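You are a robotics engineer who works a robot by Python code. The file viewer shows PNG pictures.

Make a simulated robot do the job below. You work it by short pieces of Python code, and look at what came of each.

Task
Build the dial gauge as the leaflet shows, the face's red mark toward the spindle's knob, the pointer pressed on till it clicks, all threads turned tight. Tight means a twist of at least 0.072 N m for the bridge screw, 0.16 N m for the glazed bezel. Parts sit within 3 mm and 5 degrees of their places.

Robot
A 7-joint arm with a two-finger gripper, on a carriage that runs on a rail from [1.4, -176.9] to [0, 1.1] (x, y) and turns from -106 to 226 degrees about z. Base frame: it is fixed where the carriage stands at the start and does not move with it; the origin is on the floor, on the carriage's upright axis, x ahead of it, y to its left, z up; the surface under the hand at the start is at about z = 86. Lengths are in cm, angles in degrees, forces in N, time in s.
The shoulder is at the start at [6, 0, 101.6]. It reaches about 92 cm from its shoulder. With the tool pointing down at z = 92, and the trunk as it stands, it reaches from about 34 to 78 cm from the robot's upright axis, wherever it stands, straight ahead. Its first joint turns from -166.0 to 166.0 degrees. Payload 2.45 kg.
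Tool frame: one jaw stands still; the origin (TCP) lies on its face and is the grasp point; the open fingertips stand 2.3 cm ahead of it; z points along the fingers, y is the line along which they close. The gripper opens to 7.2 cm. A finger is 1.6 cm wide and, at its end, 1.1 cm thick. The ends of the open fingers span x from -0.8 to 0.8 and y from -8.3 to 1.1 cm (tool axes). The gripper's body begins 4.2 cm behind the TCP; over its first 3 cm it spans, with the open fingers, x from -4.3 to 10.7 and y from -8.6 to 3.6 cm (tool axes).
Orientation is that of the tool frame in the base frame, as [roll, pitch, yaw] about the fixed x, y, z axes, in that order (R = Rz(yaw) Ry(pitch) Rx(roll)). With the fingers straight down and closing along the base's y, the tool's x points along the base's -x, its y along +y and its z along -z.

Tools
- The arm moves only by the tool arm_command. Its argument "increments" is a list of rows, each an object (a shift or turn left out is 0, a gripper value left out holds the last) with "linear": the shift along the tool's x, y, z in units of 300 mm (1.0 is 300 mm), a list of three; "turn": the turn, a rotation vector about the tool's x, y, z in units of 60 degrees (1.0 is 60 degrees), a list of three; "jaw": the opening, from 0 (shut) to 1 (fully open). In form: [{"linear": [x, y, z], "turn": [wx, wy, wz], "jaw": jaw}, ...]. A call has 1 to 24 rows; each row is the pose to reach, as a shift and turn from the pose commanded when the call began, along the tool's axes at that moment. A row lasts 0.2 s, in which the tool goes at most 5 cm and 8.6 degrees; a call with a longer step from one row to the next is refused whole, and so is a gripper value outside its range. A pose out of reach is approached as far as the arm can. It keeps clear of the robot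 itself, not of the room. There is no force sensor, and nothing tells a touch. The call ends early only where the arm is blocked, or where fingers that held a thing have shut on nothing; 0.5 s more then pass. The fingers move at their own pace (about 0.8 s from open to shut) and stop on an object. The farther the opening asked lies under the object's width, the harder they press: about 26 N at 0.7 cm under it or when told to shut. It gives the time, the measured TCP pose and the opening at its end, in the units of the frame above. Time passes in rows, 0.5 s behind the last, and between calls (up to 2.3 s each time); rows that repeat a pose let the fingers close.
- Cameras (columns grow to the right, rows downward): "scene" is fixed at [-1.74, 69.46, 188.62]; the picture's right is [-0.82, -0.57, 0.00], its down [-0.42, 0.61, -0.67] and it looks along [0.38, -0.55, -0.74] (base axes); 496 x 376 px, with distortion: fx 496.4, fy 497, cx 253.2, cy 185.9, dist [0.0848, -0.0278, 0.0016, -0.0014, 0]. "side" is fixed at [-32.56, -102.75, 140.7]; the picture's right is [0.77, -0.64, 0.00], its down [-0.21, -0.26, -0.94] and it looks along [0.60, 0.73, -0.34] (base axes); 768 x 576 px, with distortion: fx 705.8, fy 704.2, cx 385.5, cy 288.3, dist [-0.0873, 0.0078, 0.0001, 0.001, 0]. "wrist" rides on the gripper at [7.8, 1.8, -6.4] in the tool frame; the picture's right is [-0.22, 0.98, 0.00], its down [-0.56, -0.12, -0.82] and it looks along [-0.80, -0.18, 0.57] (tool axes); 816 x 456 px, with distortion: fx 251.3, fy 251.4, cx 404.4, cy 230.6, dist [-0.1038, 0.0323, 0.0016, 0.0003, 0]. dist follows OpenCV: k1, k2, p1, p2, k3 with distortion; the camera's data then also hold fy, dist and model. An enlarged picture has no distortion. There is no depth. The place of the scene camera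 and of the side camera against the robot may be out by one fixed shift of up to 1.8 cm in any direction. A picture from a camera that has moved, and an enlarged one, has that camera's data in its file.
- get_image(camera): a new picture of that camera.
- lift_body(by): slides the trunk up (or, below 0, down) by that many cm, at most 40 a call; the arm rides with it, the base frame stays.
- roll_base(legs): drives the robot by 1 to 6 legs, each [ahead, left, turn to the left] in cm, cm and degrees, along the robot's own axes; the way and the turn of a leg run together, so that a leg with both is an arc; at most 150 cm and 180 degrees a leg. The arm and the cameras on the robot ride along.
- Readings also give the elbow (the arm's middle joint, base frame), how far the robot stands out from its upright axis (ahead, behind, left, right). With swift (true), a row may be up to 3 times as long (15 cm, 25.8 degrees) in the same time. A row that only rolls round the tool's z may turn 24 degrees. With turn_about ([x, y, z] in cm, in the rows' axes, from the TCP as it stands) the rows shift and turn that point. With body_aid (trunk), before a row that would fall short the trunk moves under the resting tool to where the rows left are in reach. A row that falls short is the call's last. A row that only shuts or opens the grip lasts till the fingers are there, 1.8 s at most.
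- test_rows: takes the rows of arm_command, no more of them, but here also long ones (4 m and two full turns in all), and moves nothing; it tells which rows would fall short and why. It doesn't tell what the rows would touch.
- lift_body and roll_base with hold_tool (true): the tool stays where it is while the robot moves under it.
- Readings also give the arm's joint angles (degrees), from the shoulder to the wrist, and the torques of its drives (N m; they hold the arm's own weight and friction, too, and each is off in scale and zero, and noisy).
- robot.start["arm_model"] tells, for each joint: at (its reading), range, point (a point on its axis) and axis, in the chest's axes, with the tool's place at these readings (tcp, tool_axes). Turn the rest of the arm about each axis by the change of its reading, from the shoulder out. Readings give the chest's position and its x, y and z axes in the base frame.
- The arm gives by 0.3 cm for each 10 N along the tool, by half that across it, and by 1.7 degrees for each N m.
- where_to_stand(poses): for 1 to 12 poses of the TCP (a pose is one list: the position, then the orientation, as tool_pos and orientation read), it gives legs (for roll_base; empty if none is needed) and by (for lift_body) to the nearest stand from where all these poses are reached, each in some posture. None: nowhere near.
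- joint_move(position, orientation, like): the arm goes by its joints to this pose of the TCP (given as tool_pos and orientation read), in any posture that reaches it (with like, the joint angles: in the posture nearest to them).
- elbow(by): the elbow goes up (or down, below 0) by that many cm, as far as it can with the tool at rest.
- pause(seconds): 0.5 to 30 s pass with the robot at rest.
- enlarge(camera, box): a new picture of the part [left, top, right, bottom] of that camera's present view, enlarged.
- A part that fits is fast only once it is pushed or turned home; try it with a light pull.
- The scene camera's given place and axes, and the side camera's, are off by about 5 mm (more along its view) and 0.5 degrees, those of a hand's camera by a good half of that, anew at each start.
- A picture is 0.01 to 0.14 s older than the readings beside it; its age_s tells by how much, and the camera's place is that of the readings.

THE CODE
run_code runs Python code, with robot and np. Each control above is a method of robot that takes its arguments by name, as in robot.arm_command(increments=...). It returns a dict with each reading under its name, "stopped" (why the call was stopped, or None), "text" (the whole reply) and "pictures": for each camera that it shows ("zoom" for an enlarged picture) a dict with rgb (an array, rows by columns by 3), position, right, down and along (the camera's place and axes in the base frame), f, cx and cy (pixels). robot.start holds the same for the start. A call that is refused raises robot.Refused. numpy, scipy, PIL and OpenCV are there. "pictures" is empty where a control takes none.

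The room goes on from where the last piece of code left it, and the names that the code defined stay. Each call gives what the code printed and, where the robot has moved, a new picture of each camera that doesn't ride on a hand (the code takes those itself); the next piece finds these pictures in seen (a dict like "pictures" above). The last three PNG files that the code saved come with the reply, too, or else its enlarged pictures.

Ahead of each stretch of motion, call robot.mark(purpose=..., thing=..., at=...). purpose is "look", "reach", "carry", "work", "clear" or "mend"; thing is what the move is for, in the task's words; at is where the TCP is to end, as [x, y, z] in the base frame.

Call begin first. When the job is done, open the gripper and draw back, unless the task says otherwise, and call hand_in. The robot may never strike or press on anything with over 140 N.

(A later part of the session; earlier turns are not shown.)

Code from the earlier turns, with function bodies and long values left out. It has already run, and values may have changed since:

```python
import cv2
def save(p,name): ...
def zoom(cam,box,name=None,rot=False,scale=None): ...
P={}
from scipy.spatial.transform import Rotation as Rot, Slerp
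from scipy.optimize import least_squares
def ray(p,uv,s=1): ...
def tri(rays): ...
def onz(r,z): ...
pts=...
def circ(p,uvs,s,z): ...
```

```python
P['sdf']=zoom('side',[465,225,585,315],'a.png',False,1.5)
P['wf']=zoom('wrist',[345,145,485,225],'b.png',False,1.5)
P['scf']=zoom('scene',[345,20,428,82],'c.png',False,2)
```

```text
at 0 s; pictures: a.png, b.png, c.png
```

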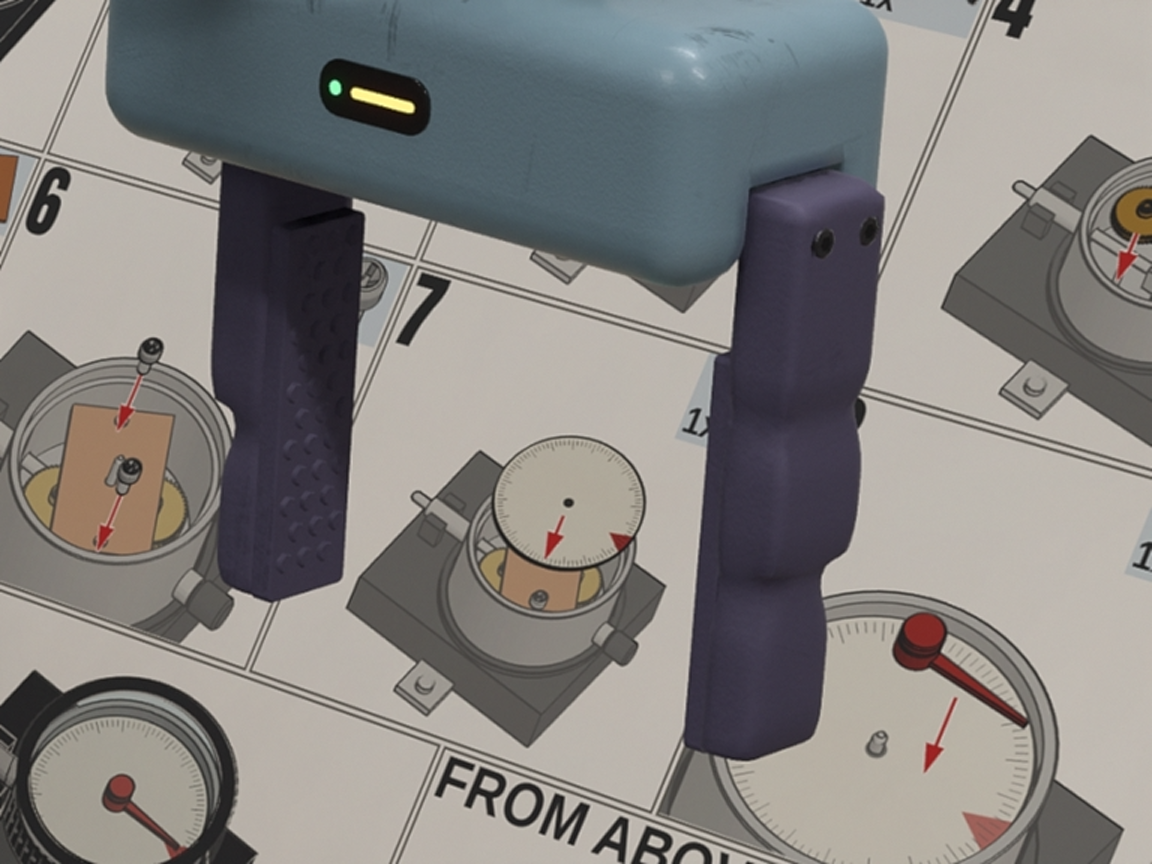

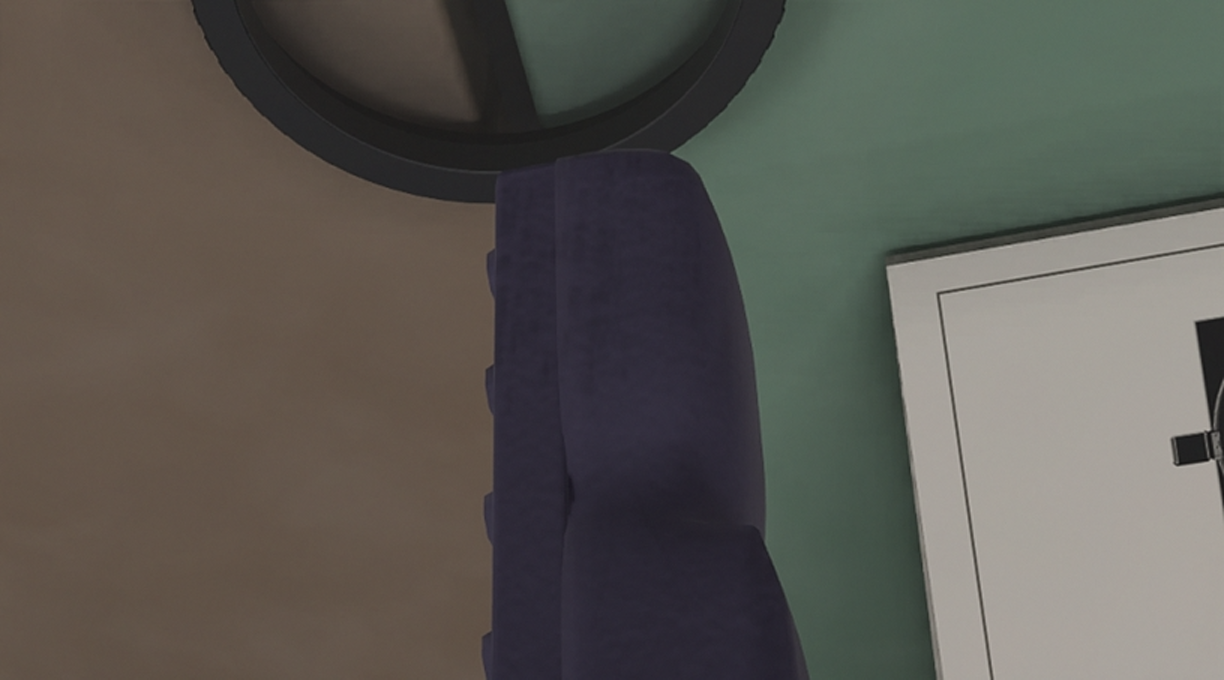

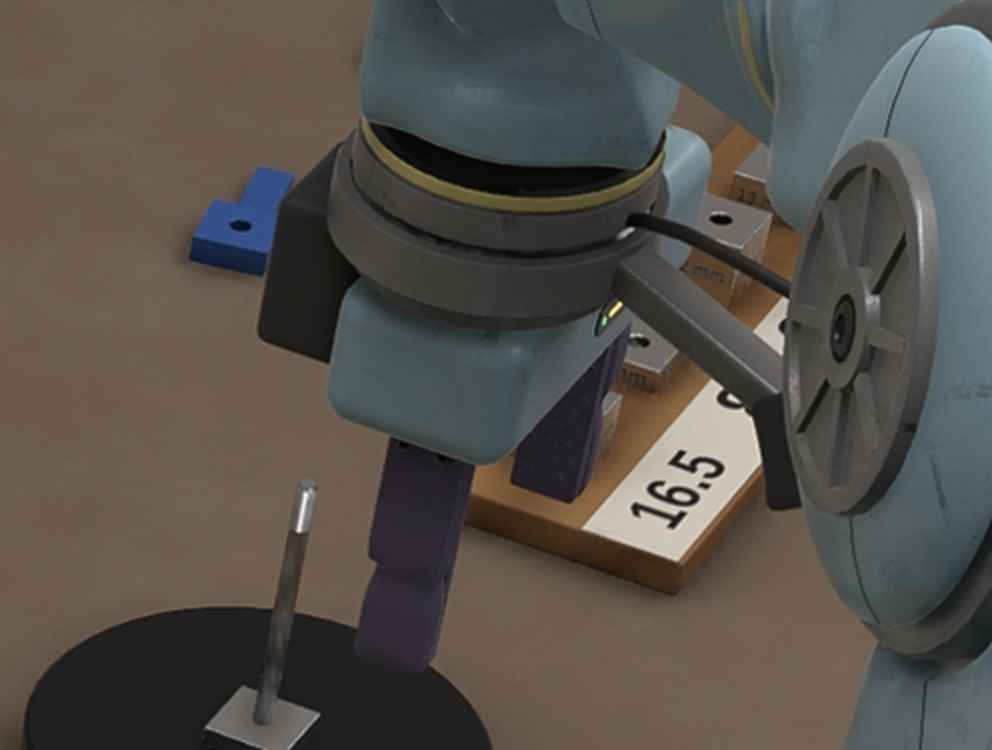

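```python
LAST=dict(robot.start)
def Rm(o): return Rot.from_euler('xyz',o,degrees=True).as_matrix()
def eul(R): return Rot.from_matrix(R).as_euler('xyz',degrees=True)
for k,p in P.items():
    p['cam']={'sc':'scene','sd':'side'}.get(k[:2],'wrist'); p['s']=2 if p['cam']=='scene' else 1.5
    p['tp']=np.array(LAST['tool_pos'],float); p['tR']=Rm(LAST['orientation'])
def snap(key,cam,box,name=None,s=None):
    s=s or (2 if cam=='scene' else 1.5)
    p=zoom(cam,box,name,False,s); p['cam']=cam;p['s']=s
    p['tp']=np.array(LAST['tool_pos'],float); p['tR']=Rm(LAST['orientation'])
    if 'CMD' in globals(): p['cp']=CMD[0].copy();p['cR']=CMD[1].copy()
    P[key]=p; return p
snap('wf2','wrist',[185,175,325,255],'a.png')
r=robot.get_image(camera='wrist'); print({k:v for k,v in r.items() if k!='pictures'})
with np.printoptions(precision=6): print({k:v for k,v in r['pictures']['wrist'].items() if k!='rgb'})
AM=robot.start['arm_model']
def fk(q,chest=None,full=False):
    chest=np.array(LAST['chest position']) if chest is None else np.array(chest)
    R=np.eye(3);t=np.zeros(3);pts_=[]
    for i in range(7):
        a=np.array(AM['axis'][i]);a/=np.linalg.norm(a);c=np.array(AM['point'][i])
        pts_.append(R@c+t+chest)
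        Ri=Rot.from_rotvec(a*np.radians(q[i]-AM['at'][i])).as_matrix()
        t=R@(c-Ri@c)+t;R=R@Ri
    p=R@np.array(AM['tcp'])+t+chest;Rt=R@np.array(AM['tool_axes']).T
    return (p,Rt,np.array(pts_)) if full else (p,Rt)
print(fk(LAST['joint angles'],full=True))
print(robot.test_rows(increments=[{'linear':[-0.2,1.8,0.3]}])['text'])
```

```text
{'stopped': None, 'text': 'taken', 'taken': ''}
{'position': array([ 29.  , -41.34, 117.51]), 'right': array([0.2168, 0.9762, 0.0003]), 'down': array([ 0.5611, -0.1249,  0.8182]), 'along': array([ 0.7988, -0.1772, -0.5749]), 'f': 251.3, 'cx': 404.4, 'cy': 230.6, 'fy': 251.4, 'dist': array([-0.1038,  0.0323,  0.0016,  0.0003,  0.    ]), 'model': 'radial', 'age_s': 0.043}
(array([ 36.802, -43.127, 110.912]), array([[-1.   , -0.   , -0.   ],
       [-0.   ,  1.   , -0.001],
       [ 0.   , -0.001, -1.   ]]), array([[  5.95 ,  -0.07 ,  84.75 ],
       [  5.95 ,  -0.07 , 101.59 ],
       [  8.718,  -4.631, 112.53 ],
       [ 17.313, -17.985, 136.4  ],
       [ 23.987, -26.799, 136.507],
       [ 36.807, -43.103, 129.072],
       [ 36.805, -43.118, 122.072]]))
every row is in reach
at 0 s; pictures: scene, side, a.png
```

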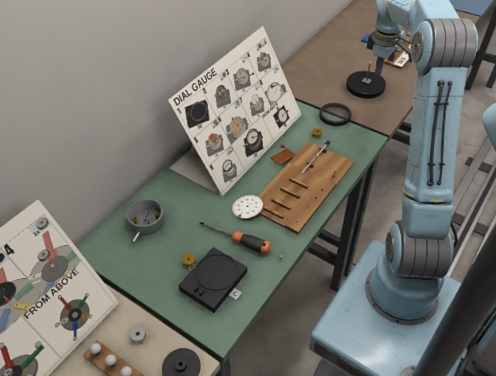

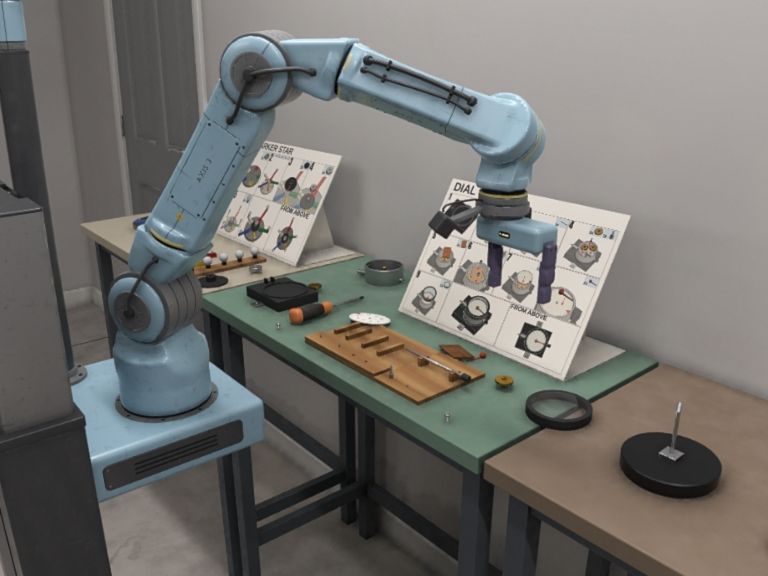

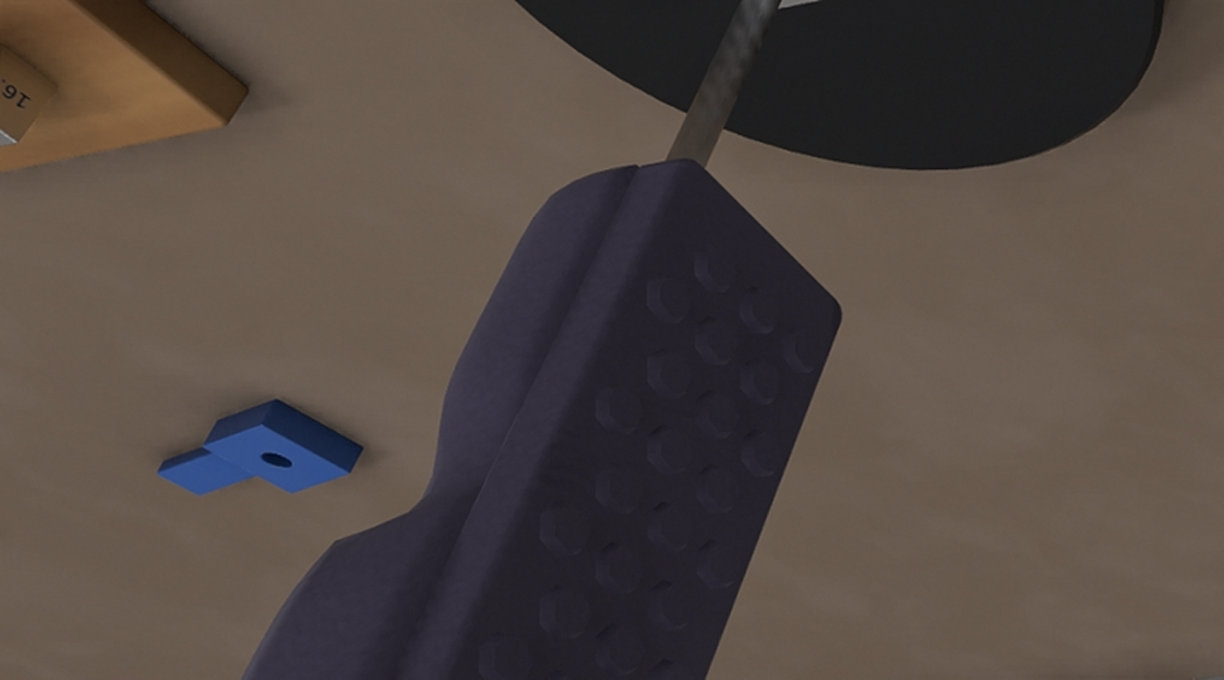

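```python
CAL={'scene':np.zeros(6),'side':np.zeros(6),'wrist':np.zeros(6)}
def campose(p,cal=None):
    c=(cal or CAL)[p['cam']]
    R=np.c_[p['right'],p['down'],p['along']]
    U,_,Vt=np.linalg.svd(R);R=U@Vt
    o=np.array(p['position'],float)+R@c[:3]
    return o,R@Rot.from_rotvec(np.radians(c[3:])).as_matrix()
def proj(p,X,cal=None):
    if isinstance(p,str):p=P[p]
    o,R=campose(p,cal);Y=(np.asarray(X,float)-o)@R
    u=p['f']*Y[...,0]/Y[...,2]+p['cx'];v=p['f']*Y[...,1]/Y[...,2]+p['cy']
    return (np.stack([u,v],-1)+.5)*p['s']-.5
def ray(p,uv,s=None):
    if isinstance(p,str):p=P[p]
    s=p['s'];o,R=campose(p)
    u=(uv[0]+.5)/s-.5; v=(uv[1]+.5)/s-.5
    d=R@np.array([(u-p['cx'])/p['f'],(v-p['cy'])/p['f'],1]);return o,d/np.linalg.norm(d)
def T(*a): return tri([ray(a[i],a[i+1]) for i in range(0,len(a),2)])
OBS={k:[(a,b) for a,b,c in v] for k,v in pts.items()}
OBS['blue']=[('scf',(240,225)),('wf2',(277,460))]
OBS['gearB']+= [('w2',(1032,290)),('sd3',(184,184)),('sc5',(205,456))]
OBS['leaf1']=[('w2',(768,647)),('sd3',(749,220))]
OBS['leaf2']=[('w3',(735,605)),('sd1',(1017,510)),('sc3',(286,75))]
OBS['wood']=[('scf',(682,565))]; del OBS['wood']
TOBS=[('wf',(497,173),(0.78,0,2.28)),('wf2',(695,157),(0.78,-7.2,2.28)),('wf2',(845,307),(-0.78,-7.2,2.28)),
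 ('sdf',(273,601),(0.78,0,2.28)),('sdf',(342,581),(-0.78,0,2.28)),('sdf',(685,746),(0.78,-7.2,2.28)),
 ('scf',(510,482),(-0.78,-7.2,2.28)),('scf',(573,503),(0.78,-7.2,2.28))]
SAMEZ=[['b1','b2','b3','b4'],['gearA','gearB'],['scrA','scrB'],['leaf1','leaf2']]
def adjust(verbose=True):
    names=list(OBS); X0=np.array([tri([ray(a,b) for a,b in OBS[n]])[0] for n in names])
    def un(x): return {'scene':x[:6],'side':x[6:12],'wrist':x[12:18]},dict(zip(names,x[18:].reshape(-1,3)))
    def f(x):
        cal,X=un(x);r=[]
        for n in names:
            for a,b in OBS[n]:
                p=P[a];sg=1.2 if p['cam']!='wrist' else np.hypot(1.5,0.02*p['f']*p['s']/np.linalg.norm(X0[names.index(n)]-p['position']))
                r+=list((proj(p,X[n],cal)-b)/sg)
        for a,b,t in TOBS:
            p=P[a];W=p['tp']+p['tR']@np.array(t);sg=0.05*p['f']*p['s']/np.linalg.norm(W-p['position'])
            r+=list((proj(p,W,cal)-b)/sg)
        for g in SAMEZ:
            z=np.array([X[n][2] for n in g]);r+=list((z-z.mean())/0.015)
        r+=list(x[:18]/np.array([1.5]*3+[.7]*3+[1.5]*3+[.7]*3+[.35]*3+[.35]*3))
        return np.array(r)
    s=least_squares(f,np.r_[CAL['scene'],CAL['side'],CAL['wrist'],X0.ravel()],loss='soft_l1',f_scale=2)
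    cal,X=un(s.x);CAL.update(cal)
    if verbose:
        print(CAL); 
        print('sd',np.sqrt(np.diag(np.linalg.inv(s.jac.T@s.jac)))[:18])
        for n in names: print(n,X[n],[(a,round(float(np.linalg.norm(proj(a,X[n])-b)),1)) for a,b in OBS[n]])
        print([(a,(proj(a,P[a]['tp']+P[a]['tR']@np.array(t))-b).round(1)) for a,b,t in TOBS])
    return X
X=adjust()
```

```text
{'scene': array([-0.173,  0.287,  1.646,  0.404, -0.458, -0.01 ]), 'side': array([ 0.624,  0.32 ,  2.078, -0.   , -0.041, -0.227]), 'wrist': array([ 0.125, -0.247,  0.127, -0.067, -0.088,  0.097])}
sd [0.607 0.387 0.986 0.144 0.211 0.195 0.417 0.233 0.689 0.121 0.233 0.151 0.063 0.054 0.083 0.189 0.185 0.147]
gearB [ 48.978 -35.132  88.202] [('sc4', 0.9), ('sd2', 0.7), ('w1', 1.2), ('w2', 1.1), ('sd3', 0.5), ('sc5', 0.9)]
br_c [ 52.211 -21.018  86.966] [('sc4', 0.1), ('sd2', 0.4), ('w1', 0.4)]
br_h1 [ 51.384 -23.528  87.065] [('sc4', 0.1), ('sd2', 0.5), ('w1', 0.7)]
br_h2 [ 53.059 -18.497  86.834] [('sc4', 0.3), ('sd2', 0.8), ('w1', 0.6)]
ptr [ 54.859 -24.99   86.994] [('sc4', 0.6), ('sd2', 0.7), ('w1', 1.7)]
tray1 [ 49.455 -30.564  86.986] [('sc4', 0.8), ('sd2', 1.3), ('w1', 2.4)]
face [49.47   0.579 87.189] [('sc3', 1.2), ('sd2', 0.6), ('w3', 0.9)]
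gearA [51.131 22.403 88.206] [('sc2', 1.0), ('sd1', 1.3)]
scrB [ 34.478 -36.936  87.498] [('sc5', 0.3), ('sd2', 0.2)]
scrA [33.457  8.889 87.493] [('sc3', 1.0), ('sd1', 1.6)]
pin [ 36.094 -22.015  89.403] [('sc4', 0.5), ('sd2', 0.4)]
b1 [38.071 16.589 88.492] [('sc2', 0.9), ('sd1', 1.4)]
b2 [48.13  16.703 88.49 ] [('sc2', 0.3), ('sd1', 0.4)]
b3 [47.992 29.596 88.49 ] [('sc2', 0.1), ('sd1', 0.4)]
b4 [37.876 29.408 88.494] [('sc2', 0.2), ('sd1', 0.7)]
sdtip [56.687 11.746 86.713] [('sc3', 0.3), ('sd1', 0.3)]
blue [ 60.885 -90.475  87.366] [('scf', 0.0), ('wf2', 0.0)]
leaf1 [ 57.81  -40.392  86.772] [('w2', 0.2), ('sd3', 0.1)]
leaf2 [57.288  1.129 86.774] [('w3', 2.3), ('sd1', 2.0), ('sc3', 1.5)]
[('wf', array([-12. ,   0.8])), ('wf2', array([-3.2, -4.8])), ('wf2', array([4.3, 2.7])), ('sdf', array([-2. ,  1.5])), ('sdf', array([ 4.5, -1.8])), ('sdf', array([-4.8, -0.9])), ('scf', array([-0.6, -0.3])), ('scf', array([-0.9,  0.5]))]
at 0 s; pictures: none, as the robot has not moved
```

```python
snap('sdc','side',[350,245,420,297],'a.png')
snap('sds','side',[280,280,372,340],'b.png')
def circ3(obs,z0,r0=None,c0=None,tilt=False,z=None):
    # obs: list of (pic, [uv...]); fits circle centre, radius (and tilt)
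    rays=[(ray(a,u),P[a]) for a,us in obs for u in us]
    Xs=np.array([onz(r,z0) for r,_ in rays]); A=np.c_[2*Xs[:,:2],np.ones(len(Xs))]
    c=np.linalg.lstsq(A,(Xs[:,:2]**2).sum(1),rcond=None)[0];rr=np.sqrt(c[2]+c[0]**2+c[1]**2)
    def f(x):
        n=np.array([x[4],x[5],1.]);n/=np.linalg.norm(n);res=[]
        for (o,d),p in rays:
            W=o+d*((x[:3]-o)@n)/(d@n);e=W-x[:3];L=np.linalg.norm(e);t=np.cross(n,e/L)
            m=np.cross(t,d);m/=np.linalg.norm(m)
            res.append((L-x[3])*abs(m@e/L))
        if not tilt: res+=[x[4]*100,x[5]*100]
        if r0: res.append((x[3]-r0)*30)
        if z: res.append((x[2]-z)*30)
        return np.array(res)
    s=least_squares(f,[c[0],c[1],z0,rr,0,0]);return s.x,round(float(np.sqrt(np.mean(s.fun**2))),4)
print('case top',circ3([('sc1',[(144,305),(400,114),(595,262),(335,456)]),('sd1',[(808,232),(930,195),(1050,228),(930,268)])],90))
print('nest in',circ3([('sc2',[(314,310),(525,144),(714,305)]),('sd1',[(181,386),(445,378),(315,340),(315,425)])],89))
print('bezel',circ3([('w2',[(170,360),(430,135),(692,365),(400,592)]),('sc5',[(230,225),(400,129),(600,262),(430,362)]),('sd3',[(390,420),(630,307),(1030,490),(790,613)])],88))
print('sp tip',T('sc4',(366,477),'sd2',(379,259),'w3',(380,234)))
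print('knob end',T('sd2',(787,456),'w1',(354,236)))
print('stem end',T('sc1',(224,645),'sd1',(765,266)))
for k,u in [('sc3',(992,640)),('sc3',(900,750)),('sc4',(992,430)),('sc4',(750,750)),('sc5',(992,524)),('sc5',(600,362)),('sc5',(0,124)),('sc5',(600,330))]:
    print(k,onz(ray(k,u),86.4))
print('leaflet top',onz(ray('sc3',(286,75)),86.77))
```

```text
case top (array([68.16 , 18.89 , 89.923,  4.529,  0.   , -0.   ]), 0.0127)
nest in (array([43.02 , 21.713, 88.814,  4.57 ,  0.   ,  0.   ]), 0.053)
bezel (array([ 48.897, -46.193,  87.823,   4.942,   0.   ,  -0.   ]), 0.0113)
sp tip (array([ 43.398, -16.944,  88.508]), [0.068, 0.032, 0.037])
knob end (array([ 43.487, -32.432,  88.554]), [0.05, 0.05])
stem end (array([65.915, 26.064, 87.189]), [0.053, 0.053])
sc3 [30.493  5.989 86.4  ]
sc3 [30.644 10.2   86.4  ]
sc4 [ 30.679 -30.645  86.4  ]
sc4 [ 30.567 -15.933  86.4  ]
sc5 [ 31.836 -46.249  86.4  ]
sc5 [ 43.148 -46.259  86.4  ]
sc5 [ 61.586 -45.894  86.4  ]
sc5 [ 43.762 -47.438  86.4  ]
leaflet top [57.241  1.151 86.77 ]
at 0 s; pictures: a.png, b.png
```

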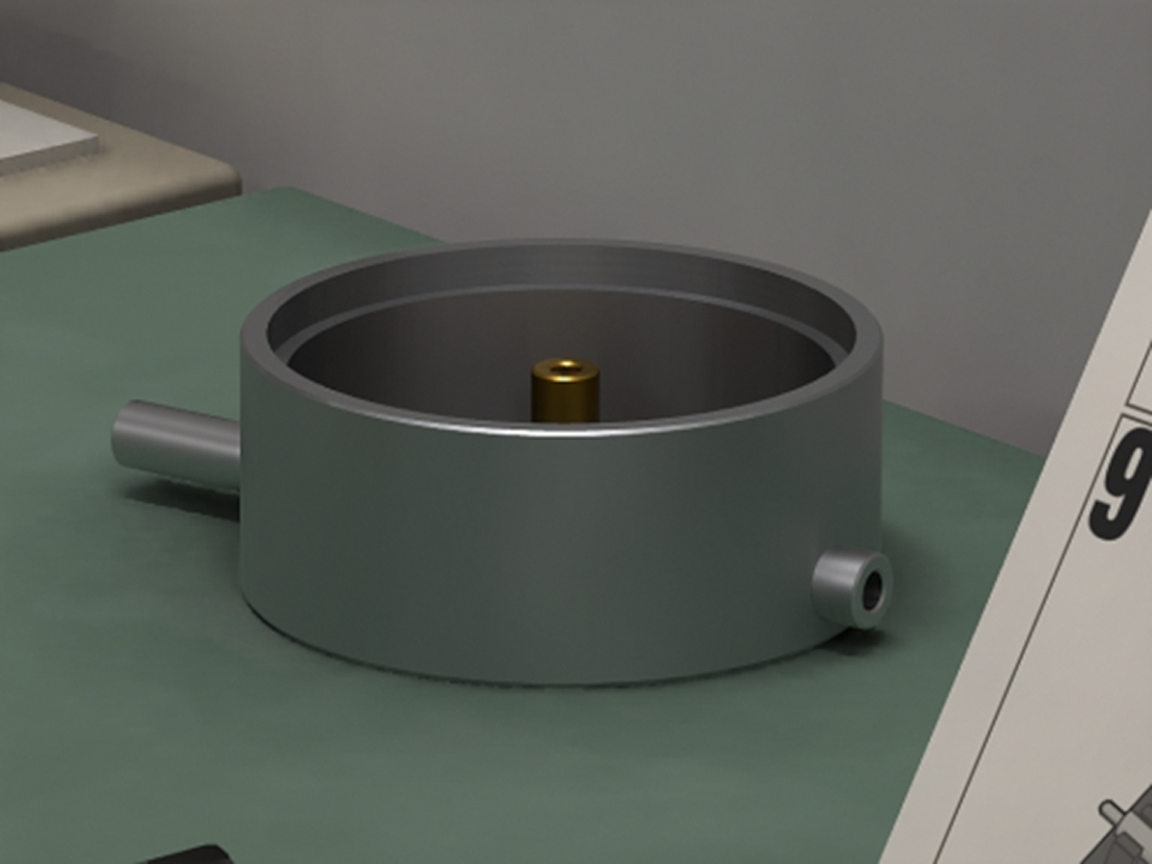

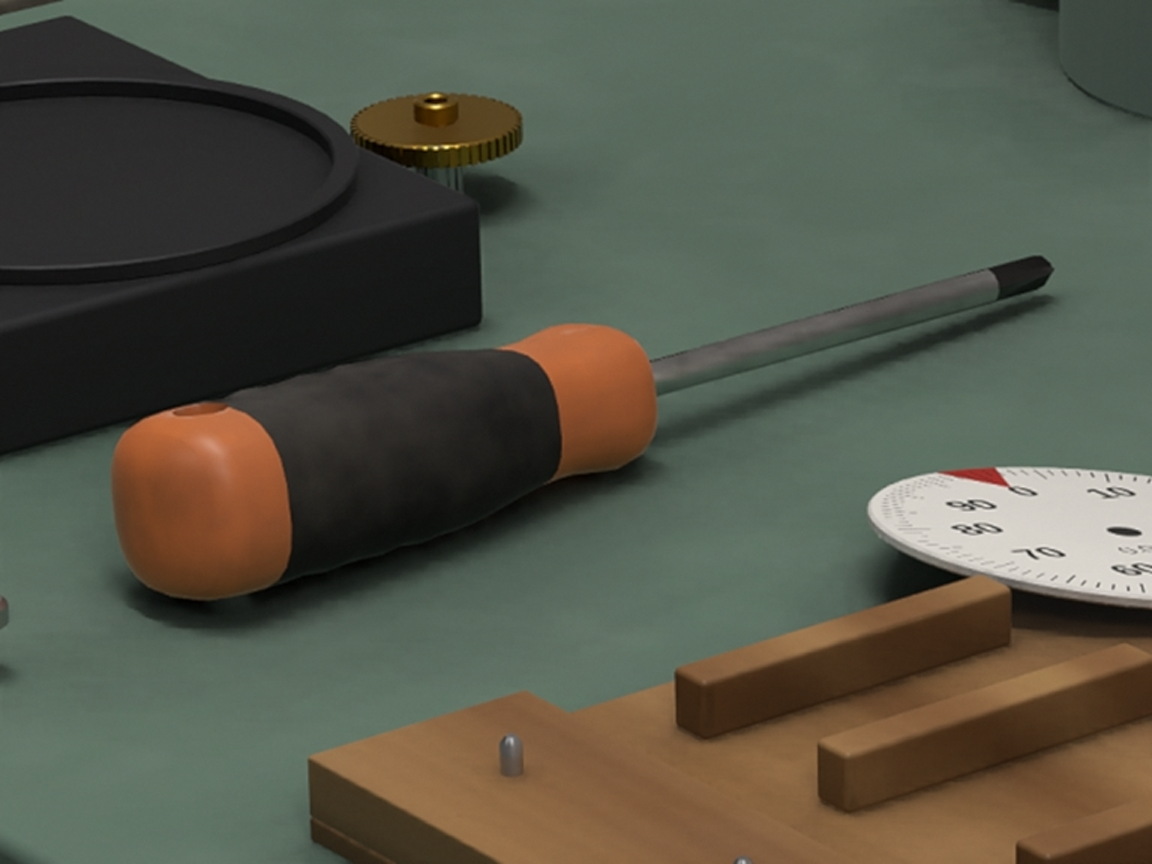

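```python
R0=np.diag([-1.,1,-1])
def Rz(a): return Rot.from_euler('z',a,degrees=True).as_matrix()
def Ry(a): return Rot.from_euler('y',a,degrees=True).as_matrix()
def Rx(a): return Rot.from_euler('x',a,degrees=True).as_matrix()
def D(a=0): return Rz(a)@R0      # fingers down, turned by a about base z
CMD=[np.array([36.87,-43.0,110.87]),R0.copy()]; JAW=[7.2]; LOG=[]
def report(r):
    global LAST
    LAST={**LAST,**r}
    tp=np.array(r['tool_pos']);e=Rot.from_matrix(Rm(r['orientation'])@CMD[1].T).as_rotvec(degrees=True)
    LOG.append((CMD[0].copy(),CMD[1].copy(),{k:v for k,v in r.items() if k!='pictures'}))
    print('t',r['clock'],'pos',tp,'err',(tp-CMD[0]).round(2),'rot',e.round(2),'w',r['gripper_width'],'STOP '+str(r['stopped']) if r['stopped'] else '')
    print('   q',r['joint angles'],'tau',r['joint torques'],'chest',r['chest position'])
def rows_of(poses):
    rows=[]
    for ps in poses:
        p,R=ps[0],ps[1]
        row={'linear':[float(v) for v in CMD[1].T@(np.array(p)-CMD[0])/30],'turn':[float(v) for v in Rot.from_matrix(CMD[1].T@R).as_rotvec(degrees=True)/60]}
        if len(ps)>2 and ps[2] is not None: row['jaw']=float(np.clip(ps[2]/7.2,0,1))
        rows.append(row)
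    return rows
def send(poses,**kw):
    r=robot.arm_command(increments=rows_of(poses),**kw)
    CMD[0]=np.array(poses[-1][0],float);CMD[1]=np.array(poses[-1][1])
    for ps in poses:
        if len(ps)>2 and ps[2] is not None: JAW[0]=ps[2]
    report(r)
    if r['stopped']: print(r['text']); raise RuntimeError('stopped')
    return r
def plan(wps,v=3.5,w=7.5,blend=3.0,nmin=2):
    # wps: list of (pos,R); corners are rounded, speed eases in and out
    W=[(CMD[0],CMD[1])]+[(np.array(a[0],float),a[1]) for a in wps]
    c=[max(np.linalg.norm(b[0]-a[0])/v,Rot.from_matrix(a[1].T@b[1]).magnitude()*57.296/w,1e-3) for a,b in zip(W,W[1:])]
    S=np.r_[0,np.cumsum(c)];Pp=np.array([a[0] for a in W]);sl=Slerp(S,Rot.from_matrix([a[1] for a in W]))
    lin=lambda s:np.array([np.interp(s,S,Pp[:,i]) for i in range(3)])
    def pos(s):
        for i in range(1,len(W)-1):
            h=min(blend/v,c[i-1]/2,c[i]/2)
            if abs(s-S[i])<h:
                u=(s-S[i]+h)/(2*h);return (1-u)**2*lin(S[i]-h)+2*u*(1-u)*Pp[i]+u*u*lin(S[i]+h)
        return lin(s)
    n=nmin
    while True:
        k=np.arange(n);sp=np.minimum(1,np.minimum((k+1)/2.5,(n-k)/3.))
        if sp.sum()>=S[-1]:break
        n+=1
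    ss=np.minimum(np.cumsum(sp)/sp.sum()*S[-1],S[-1])
    return [[pos(s),sl(s).as_matrix(),None] for s in ss]
def go(wps,jaw=None,jaw_at=0,test=False,**kw):
    ps=plan(wps,**kw)
    if jaw is not None: ps[min(int(jaw_at*len(ps)),len(ps)-1)][2]=jaw
    if test:
        idx=np.unique(np.linspace(0,len(ps)-1,min(24,len(ps))).round().astype(int))
        print(len(ps),robot.test_rows(increments=rows_of([ps[i] for i in idx]))['text']);return
    for i in range(0,len(ps),24): r=send(ps[i:i+24])
    return r
def grip(w): return send([[CMD[0],CMD[1],w]])
def mark(p,t,at): robot.mark(purpose=p,thing=t,at=[float(x) for x in at])
def wbox(Xc,rad):
    # box in the wrist picture around a ball at Xc
    p=robot.get_image(camera='wrist')['pictures']['wrist'];p['cam']='wrist';return cbox(p,Xc,rad)
def cbox(p,Xc,rad):
    o,R=campose(p);Xc=np.array(Xc,float);d=Xc-o;d/=np.linalg.norm(d);a=np.cross(d,R[:,1]);a/=np.linalg.norm(a);b=np.cross(d,a)
    Y=(np.array([Xc+rad*(np.cos(t)*a+np.sin(t)*b) for t in np.linspace(0,6.28,16)])-o)@R
    K=np.array([[p['f'],0,p['cx']],[0,p['fy'],p['cy']],[0,0,1.]])
    uv=cv2.projectPoints(Y,np.zeros(3),np.zeros(3),K,np.array(p['dist'],float))[0][:,0]
    H,W=p['rgb'].shape[:2]
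    return [max(0,uv[:,0].min()),max(0,uv[:,1].min()),min(W,uv[:,0].max()+1),min(H,uv[:,1].max()+1)]
def look(key,cam,Xc,rad,name=None,s=None):
    p=robot.get_image(camera=cam)['pictures'][cam];p['cam']=cam
    return snap(key,cam,cbox(p,Xc,rad),name,s)
def full(name='c.png'): save(robot.get_image(camera='wrist')['pictures']['wrist'],name)
mark('reach','case',[68,23.5,90])
go([((43,-14,109),D(0)),((50,15,104),D(0))],jaw=1.5,v=4,blend=10)
full('a.png')
look('w4','wrist',(44,22,88.5),8,'b.png');look('w5','wrist',(68,19,89),6,'c.png')
```

```text
t 4.0 pos [ 49.89  14.99 103.97] err [-0.11 -0.01 -0.03] rot [-0. -0.  0.] w 1.53 
   q [1.0, 22.5, 26.0, 105.5, -29.3, 64.0, 12.9] tau [0.08, -21.75, 2.7, -9.26, 0.1, 0.03, -0.06] chest [-0.05, -0.08, 101.63]
at 4 s; pictures: scene, side, a.png, b.png, c.png
```

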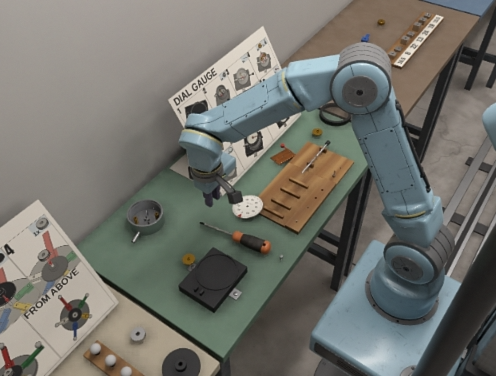

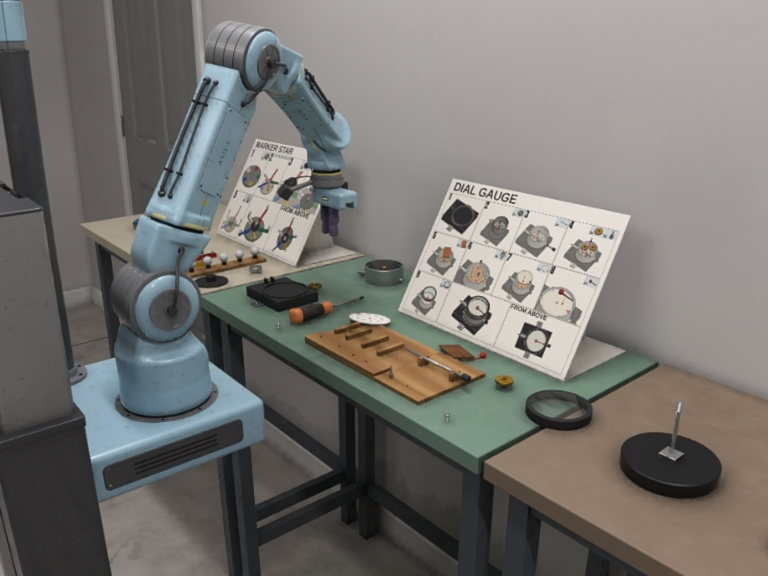

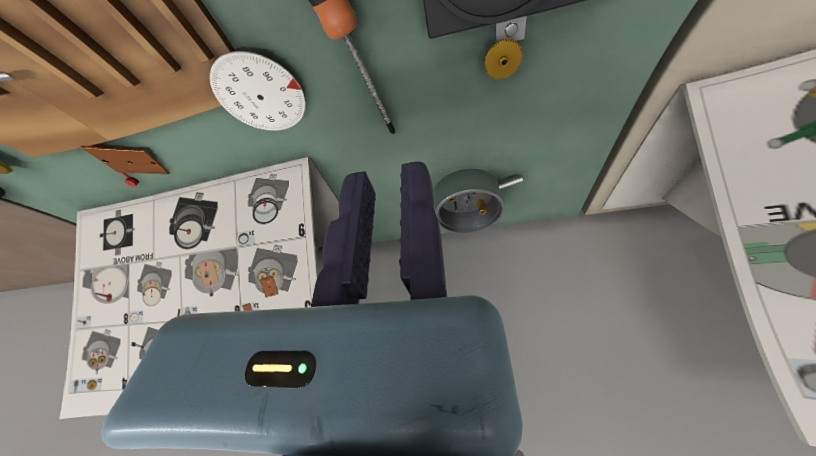

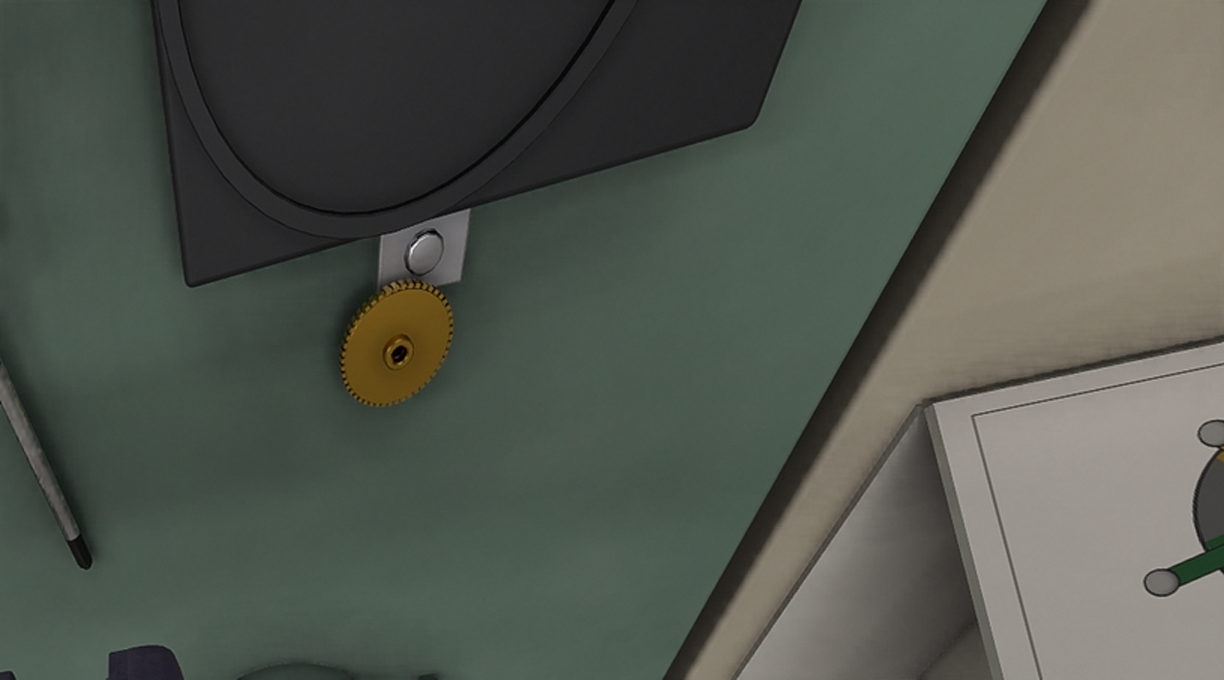

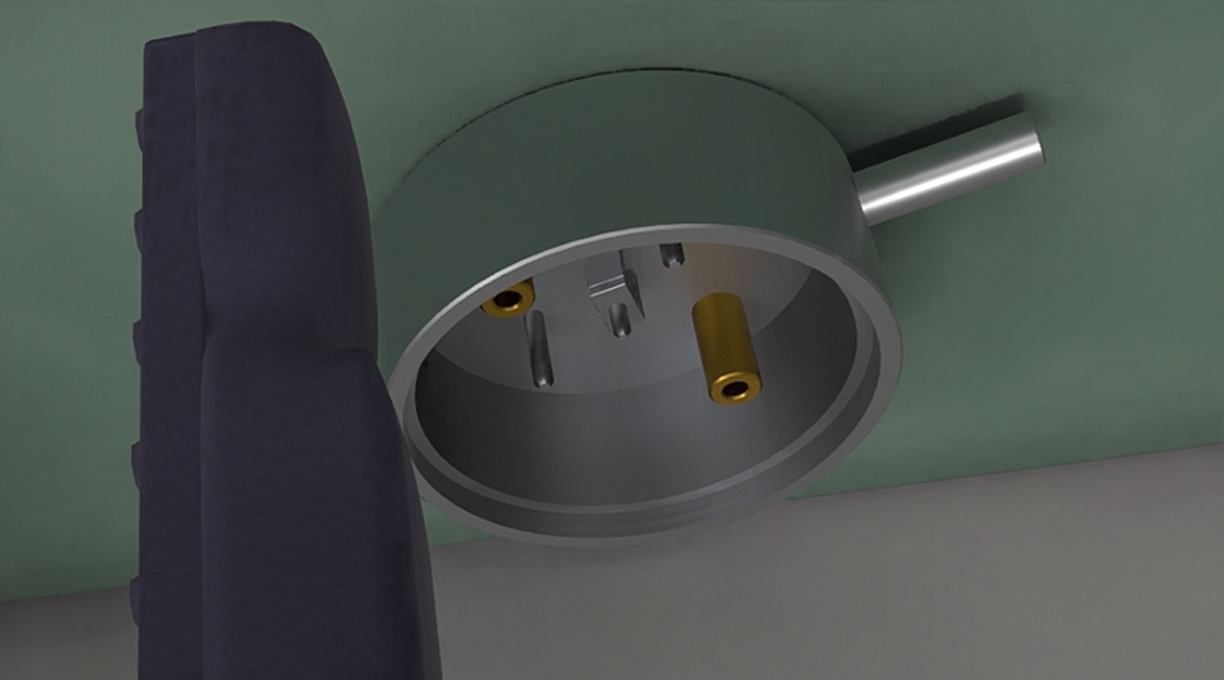

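```python
snap('w6','wrist',[200,42,330,170],'a.png')
snap('w7','wrist',[415,0,560,85],'b.png')
snap('w8','wrist',[65,135,205,218],'c.png')
```

```text
at 4 s; pictures: a.png, b.png, c.png
```

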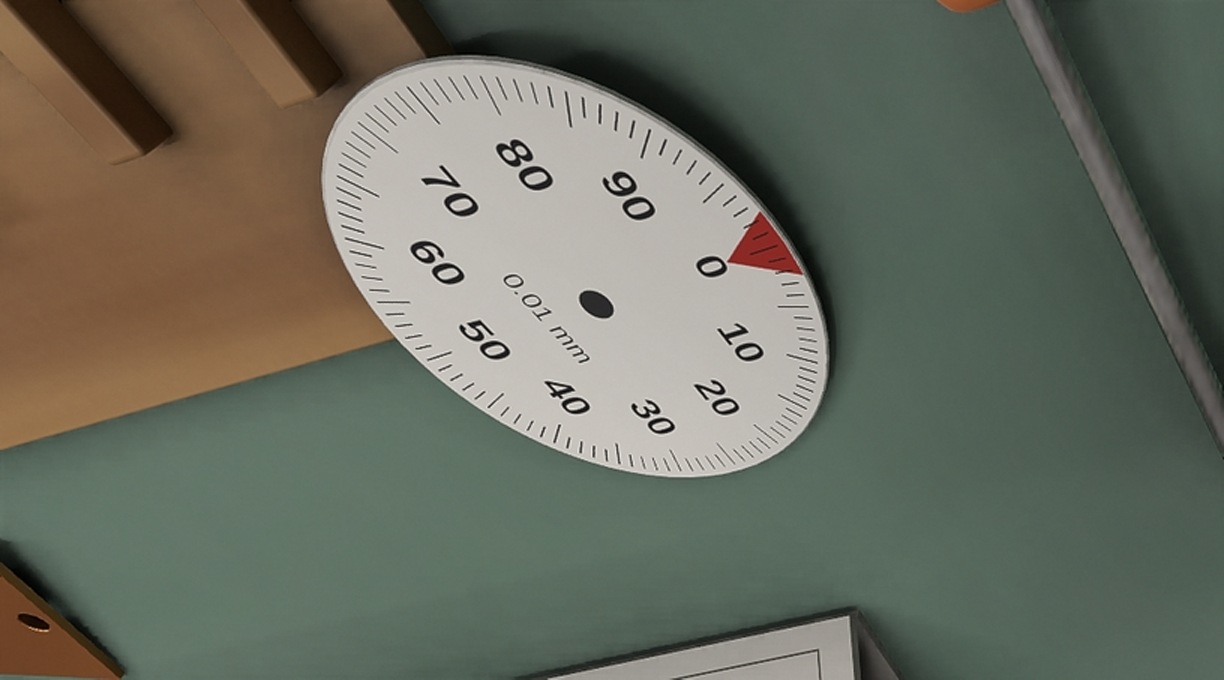

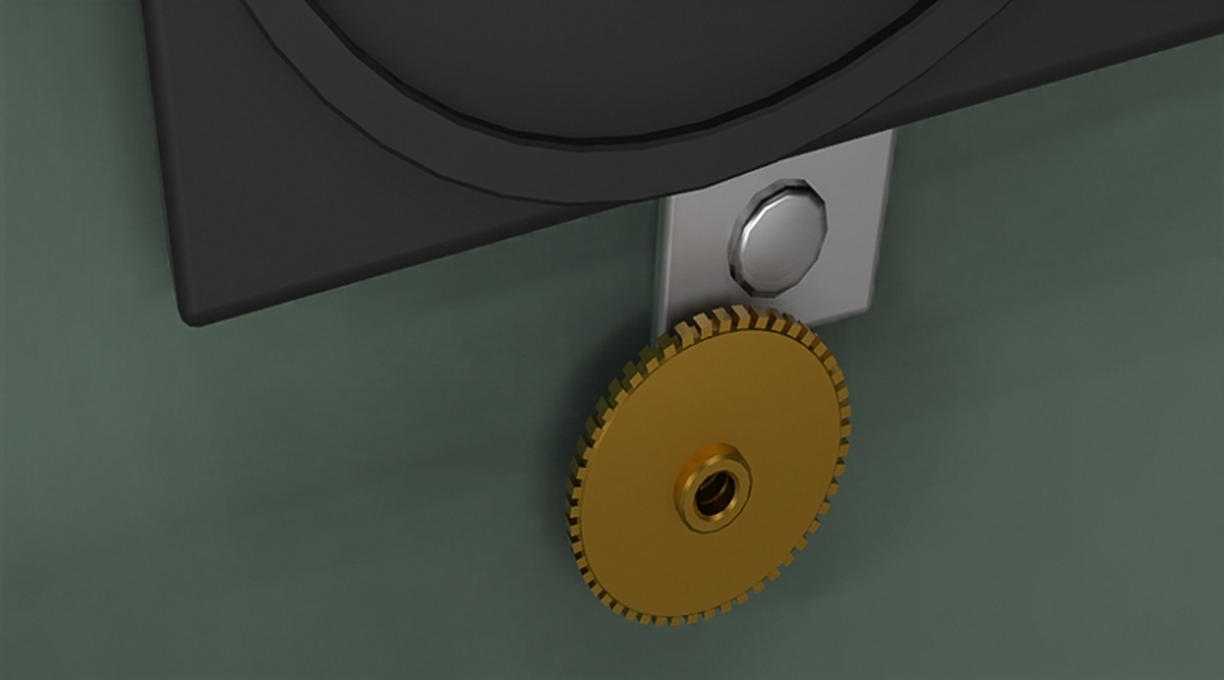

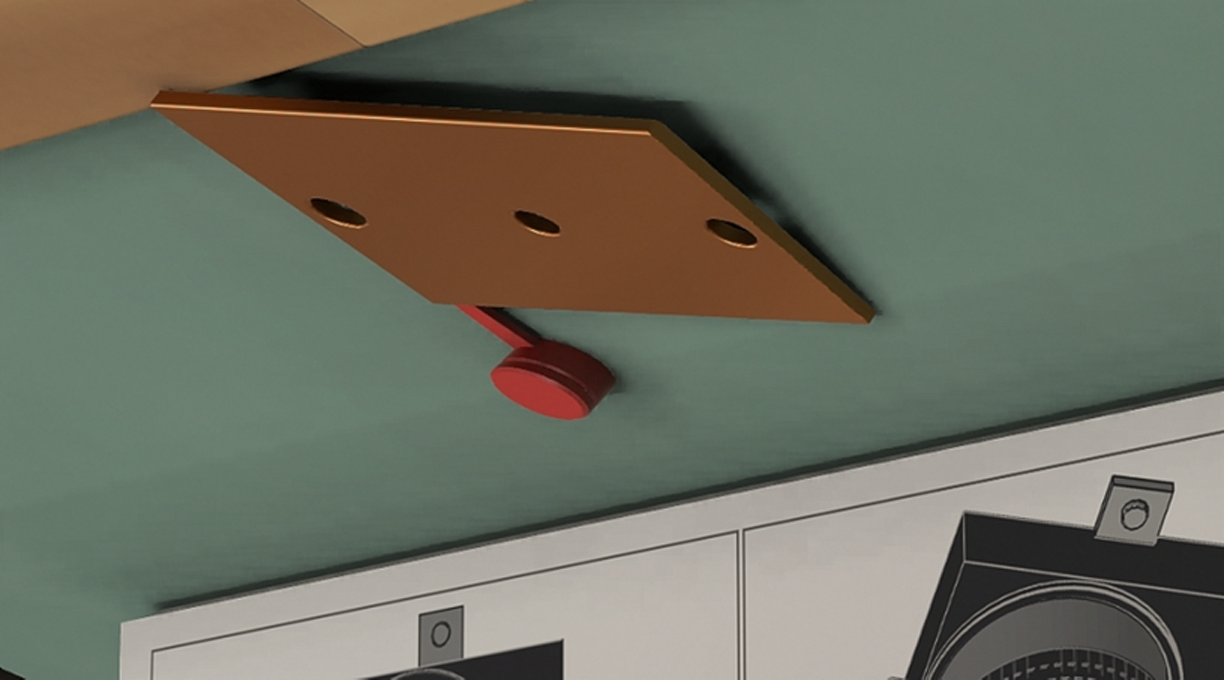

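```python
def add(n,*a): OBS.setdefault(n,[]).extend([(a[i],a[i+1]) for i in range(0,len(a),2)])
add('face','w6',(596,304));add('gearA','w7',(714,494));add('br_c','w8',(537,222));add('br_h1','w8',(339,212));add('br_h2','w8',(731,233))
add('ptr','w8',(540,392));add('leaf1','w8',(121,623));add('leaf2','w6',(851,615));add('sdtip','w4',(88,569))
add('b2','w4',(187,288));add('b3','w4',(753,126))
add('red','w6',(727,262),'sc3',(461,239),'sds',(1007,486),'w3',(1183,285))
add('post1','w5',(735,388),'sc1',(248,346),'sdc',(565,369));add('post2','w5',(508,298),'sc1',(510,297))
add('pin1','w5',(673,262),'sc1',(411,394));add('pin2','w5',(544,384),'sc1',(389,259));add('pinc','w5',(622,333),'sc1',(382,330))
add('stem','sc1',(224,645),'w5',(1037,138),'sdc',(126,434))
SAMEZ+=[['post1','post2'],['pin1','pin2']]
TOBS[0]=('wf',(497,173),(0.78,0.02,2.28))
X=adjust()
print('case top',circ3([('sc1',[(144,305),(400,114),(595,262),(335,456)]),('sdc',[(240,335),(560,238),(883,335),(560,437)]),('w5',[(690,223),(903,345),(600,547),(450,298)])],90))
print('case in',circ3([('sc1',[(163,305),(400,128),(574,262),(335,438)]),('sdc',[(266,335),(560,245),(858,335),(560,423)]),('w5',[(690,243),(882,345),(600,535)])],90))
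print('ledge',circ3([('sc1',[(182,325),(400,153)]),('sdc',[(560,290),(289,361),(835,361)]),('w5',[(857,325),(600,506),(415,400)])],89.3))
print('bush',T('sdc',(872,590),'sdc',(872,590))[0] if 0 else onz(ray('sdc',(872,590)),X['stem'][2]))
print('bottom',circ3([('sdc',[(560,684),(241,585),(400,667),(750,660)]),('w5',[(640,70),(480,115),(800,118)]),('sc1',[(385,563),(200,495),(560,483)])],86.4))
```

```text
{'scene': array([-1.38 ,  0.454,  0.223,  0.349, -0.179,  0.129]), 'side': array([-0.093,  0.342,  1.045,  0.02 ,  0.265, -0.126]), 'wrist': array([ 0.2  , -0.198,  0.044, -0.018, -0.271,  0.218])}
sd [0.255 0.283 0.114 0.13  0.116 0.067 0.138 0.188 0.149 0.093 0.068 0.121 0.036 0.043 0.058 0.159 0.036 0.018]
gearB [ 49.187 -35.051  87.927] [('sc4', 1.0), ('sd2', 0.7), ('w1', 1.2), ('w2', 1.2), ('sd3', 0.6), ('sc5', 1.2)]
br_c [ 52.528 -20.775  86.66 ] [('sc4', 0.4), ('sd2', 0.9), ('w1', 0.5), ('w8', 1.1)]
br_h1 [ 51.659 -23.322  86.775] [('sc4', 0.5), ('sd2', 1.3), ('w1', 0.3), ('w8', 1.2)]
br_h2 [ 53.403 -18.228  86.538] [('sc4', 0.4), ('sd2', 0.5), ('w1', 0.6), ('w8', 0.4)]
ptr [ 55.184 -24.813  86.695] [('sc4', 0.3), ('sd2', 1.1), ('w1', 1.5), ('w8', 0.5)]
tray1 [ 49.69  -30.431  86.696] [('sc4', 0.7), ('sd2', 1.2), ('w1', 2.4)]
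face [49.842  1.084 86.915] [('sc3', 1.2), ('sd2', 0.3), ('w3', 1.7), ('w6', 0.2)]
gearA [51.623 23.134 87.931] [('sc2', 1.6), ('sd1', 0.8), ('w7', 2.0)]
scrB [ 34.496 -36.806  87.227] [('sc5', 0.8), ('sd2', 0.6)]
scrA [33.704  9.565 87.224] [('sc3', 1.1), ('sd1', 1.6)]
pin [ 36.213 -21.712  89.154] [('sc4', 0.8), ('sd2', 0.7)]
b1 [38.411 17.335 88.237] [('sc2', 1.0), ('sd1', 1.7)]
b2 [48.593 17.396 88.234] [('sc2', 1.2), ('sd1', 0.7), ('w4', 0.8)]
b3 [48.524 30.437 88.232] [('sc2', 1.2), ('sd1', 0.3), ('w4', 0.8)]
b4 [38.28  30.302 88.238] [('sc2', 0.4), ('sd1', 1.2)]
sdtip [57.217 12.335 86.432] [('sc3', 1.3), ('sd1', 1.0), ('w4', 1.2)]
blue [ 60.827 -90.791  87.257] [('scf', 0.0), ('wf2', 0.1)]
leaf1 [ 58.058 -40.448  86.508] [('w2', 1.9), ('sd3', 0.4), ('w8', 1.0)]
leaf2 [57.774  1.632 86.5  ] [('w3', 1.0), ('sd1', 3.1), ('sc3', 2.5), ('w6', 1.7)]
red [49.755  3.969 86.819] [('w6', 0.9), ('sc3', 0.1), ('sds', 0.5), ('w3', 0.1)]
post1 [70.664 21.551 88.311] [('w5', 0.7), ('sc1', 0.2), ('sdc', 0.2)]
post2 [67.093 17.507 88.315] [('w5', 0.8), ('sc1', 0.3)]
pin1 [67.191 20.444 88.026] [('w5', 2.2), ('sc1', 1.0)]
pin2 [70.075 18.021 88.026] [('w5', 0.1), ('sc1', 0.1)]
pinc [68.864 19.525 88.042] [('w5', 0.2), ('sc1', 0.1)]
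stem [66.645 26.767 86.844] [('sc1', 1.9), ('w5', 2.1), ('sdc', 2.0)]
[('wf', array([-16.6,  -3. ])), ('wf2', array([ 0.7, -5.8])), ('wf2', array([7.3, 0.6])), ('sdf', array([1.1, 0.6])), ('sdf', array([ 6.2, -2.5])), ('sdf', array([-4.7, -4.4])), ('scf', array([0.6, 0.3])), ('scf', array([-0.3,  0.8]))]
case top (array([68.871, 19.509, 89.683,  4.595, -0.   , -0.   ]), 0.0316)
case in (array([68.886, 19.536, 89.718,  4.192,  0.   , -0.   ]), 0.0379)
ledge (array([68.893, 19.52 , 89.14 ,  3.928, -0.   ,  0.   ]), 0.0309)
bush [70.438 14.474 86.844]
bottom (array([68.946, 19.452, 86.074,  4.633, -0.   ,  0.   ]), 0.0429)
at 4 s; pictures: none, as the robot has not moved
```

```python
def u2(a): return np.array([np.cos(np.radians(a)),np.sin(np.radians(a)),0])
Cc=np.array([68.87,19.52,0])
g=Cc+4.9*u2(85)
mark('reach','case',[g[0],g[1],89.4])
go([((g[0]-2,g[1],98),D(-5)),((g[0],g[1],93.8),D(-5))])
full('a.png');look('w9','wrist',(68.9,21,88.5),6,'b.png')
look('sdc2','side',(68.9,21,90),7,'c.png')
for n in ['post1','post2','pin1','pin2','pinc','stem']: print(n,proj('w9',X[n]))
```

```text
t 6.3 pos [69.31 24.43 93.79] err [ 0.01  0.03 -0.01] rot [0.22 0.28 0.3 ] w 1.53 
   q [-13.9, 58.6, 17.7, 53.5, -39.7, 83.0, 9.8] tau [-0.24, -33.47, 2.52, -11.16, 0.05, -0.03, -0.01] chest [-0.06, -0.07, 101.63]
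post1 [719.426 443.883]
post2 [440.126 352.246]
pin1 [581.942 303.493]
pin2 [563.204 453.341]
pinc [590.703 391.961]
stem [913.983 121.099]
at 6 s; pictures: scene, side, a.png, b.png, c.png
```

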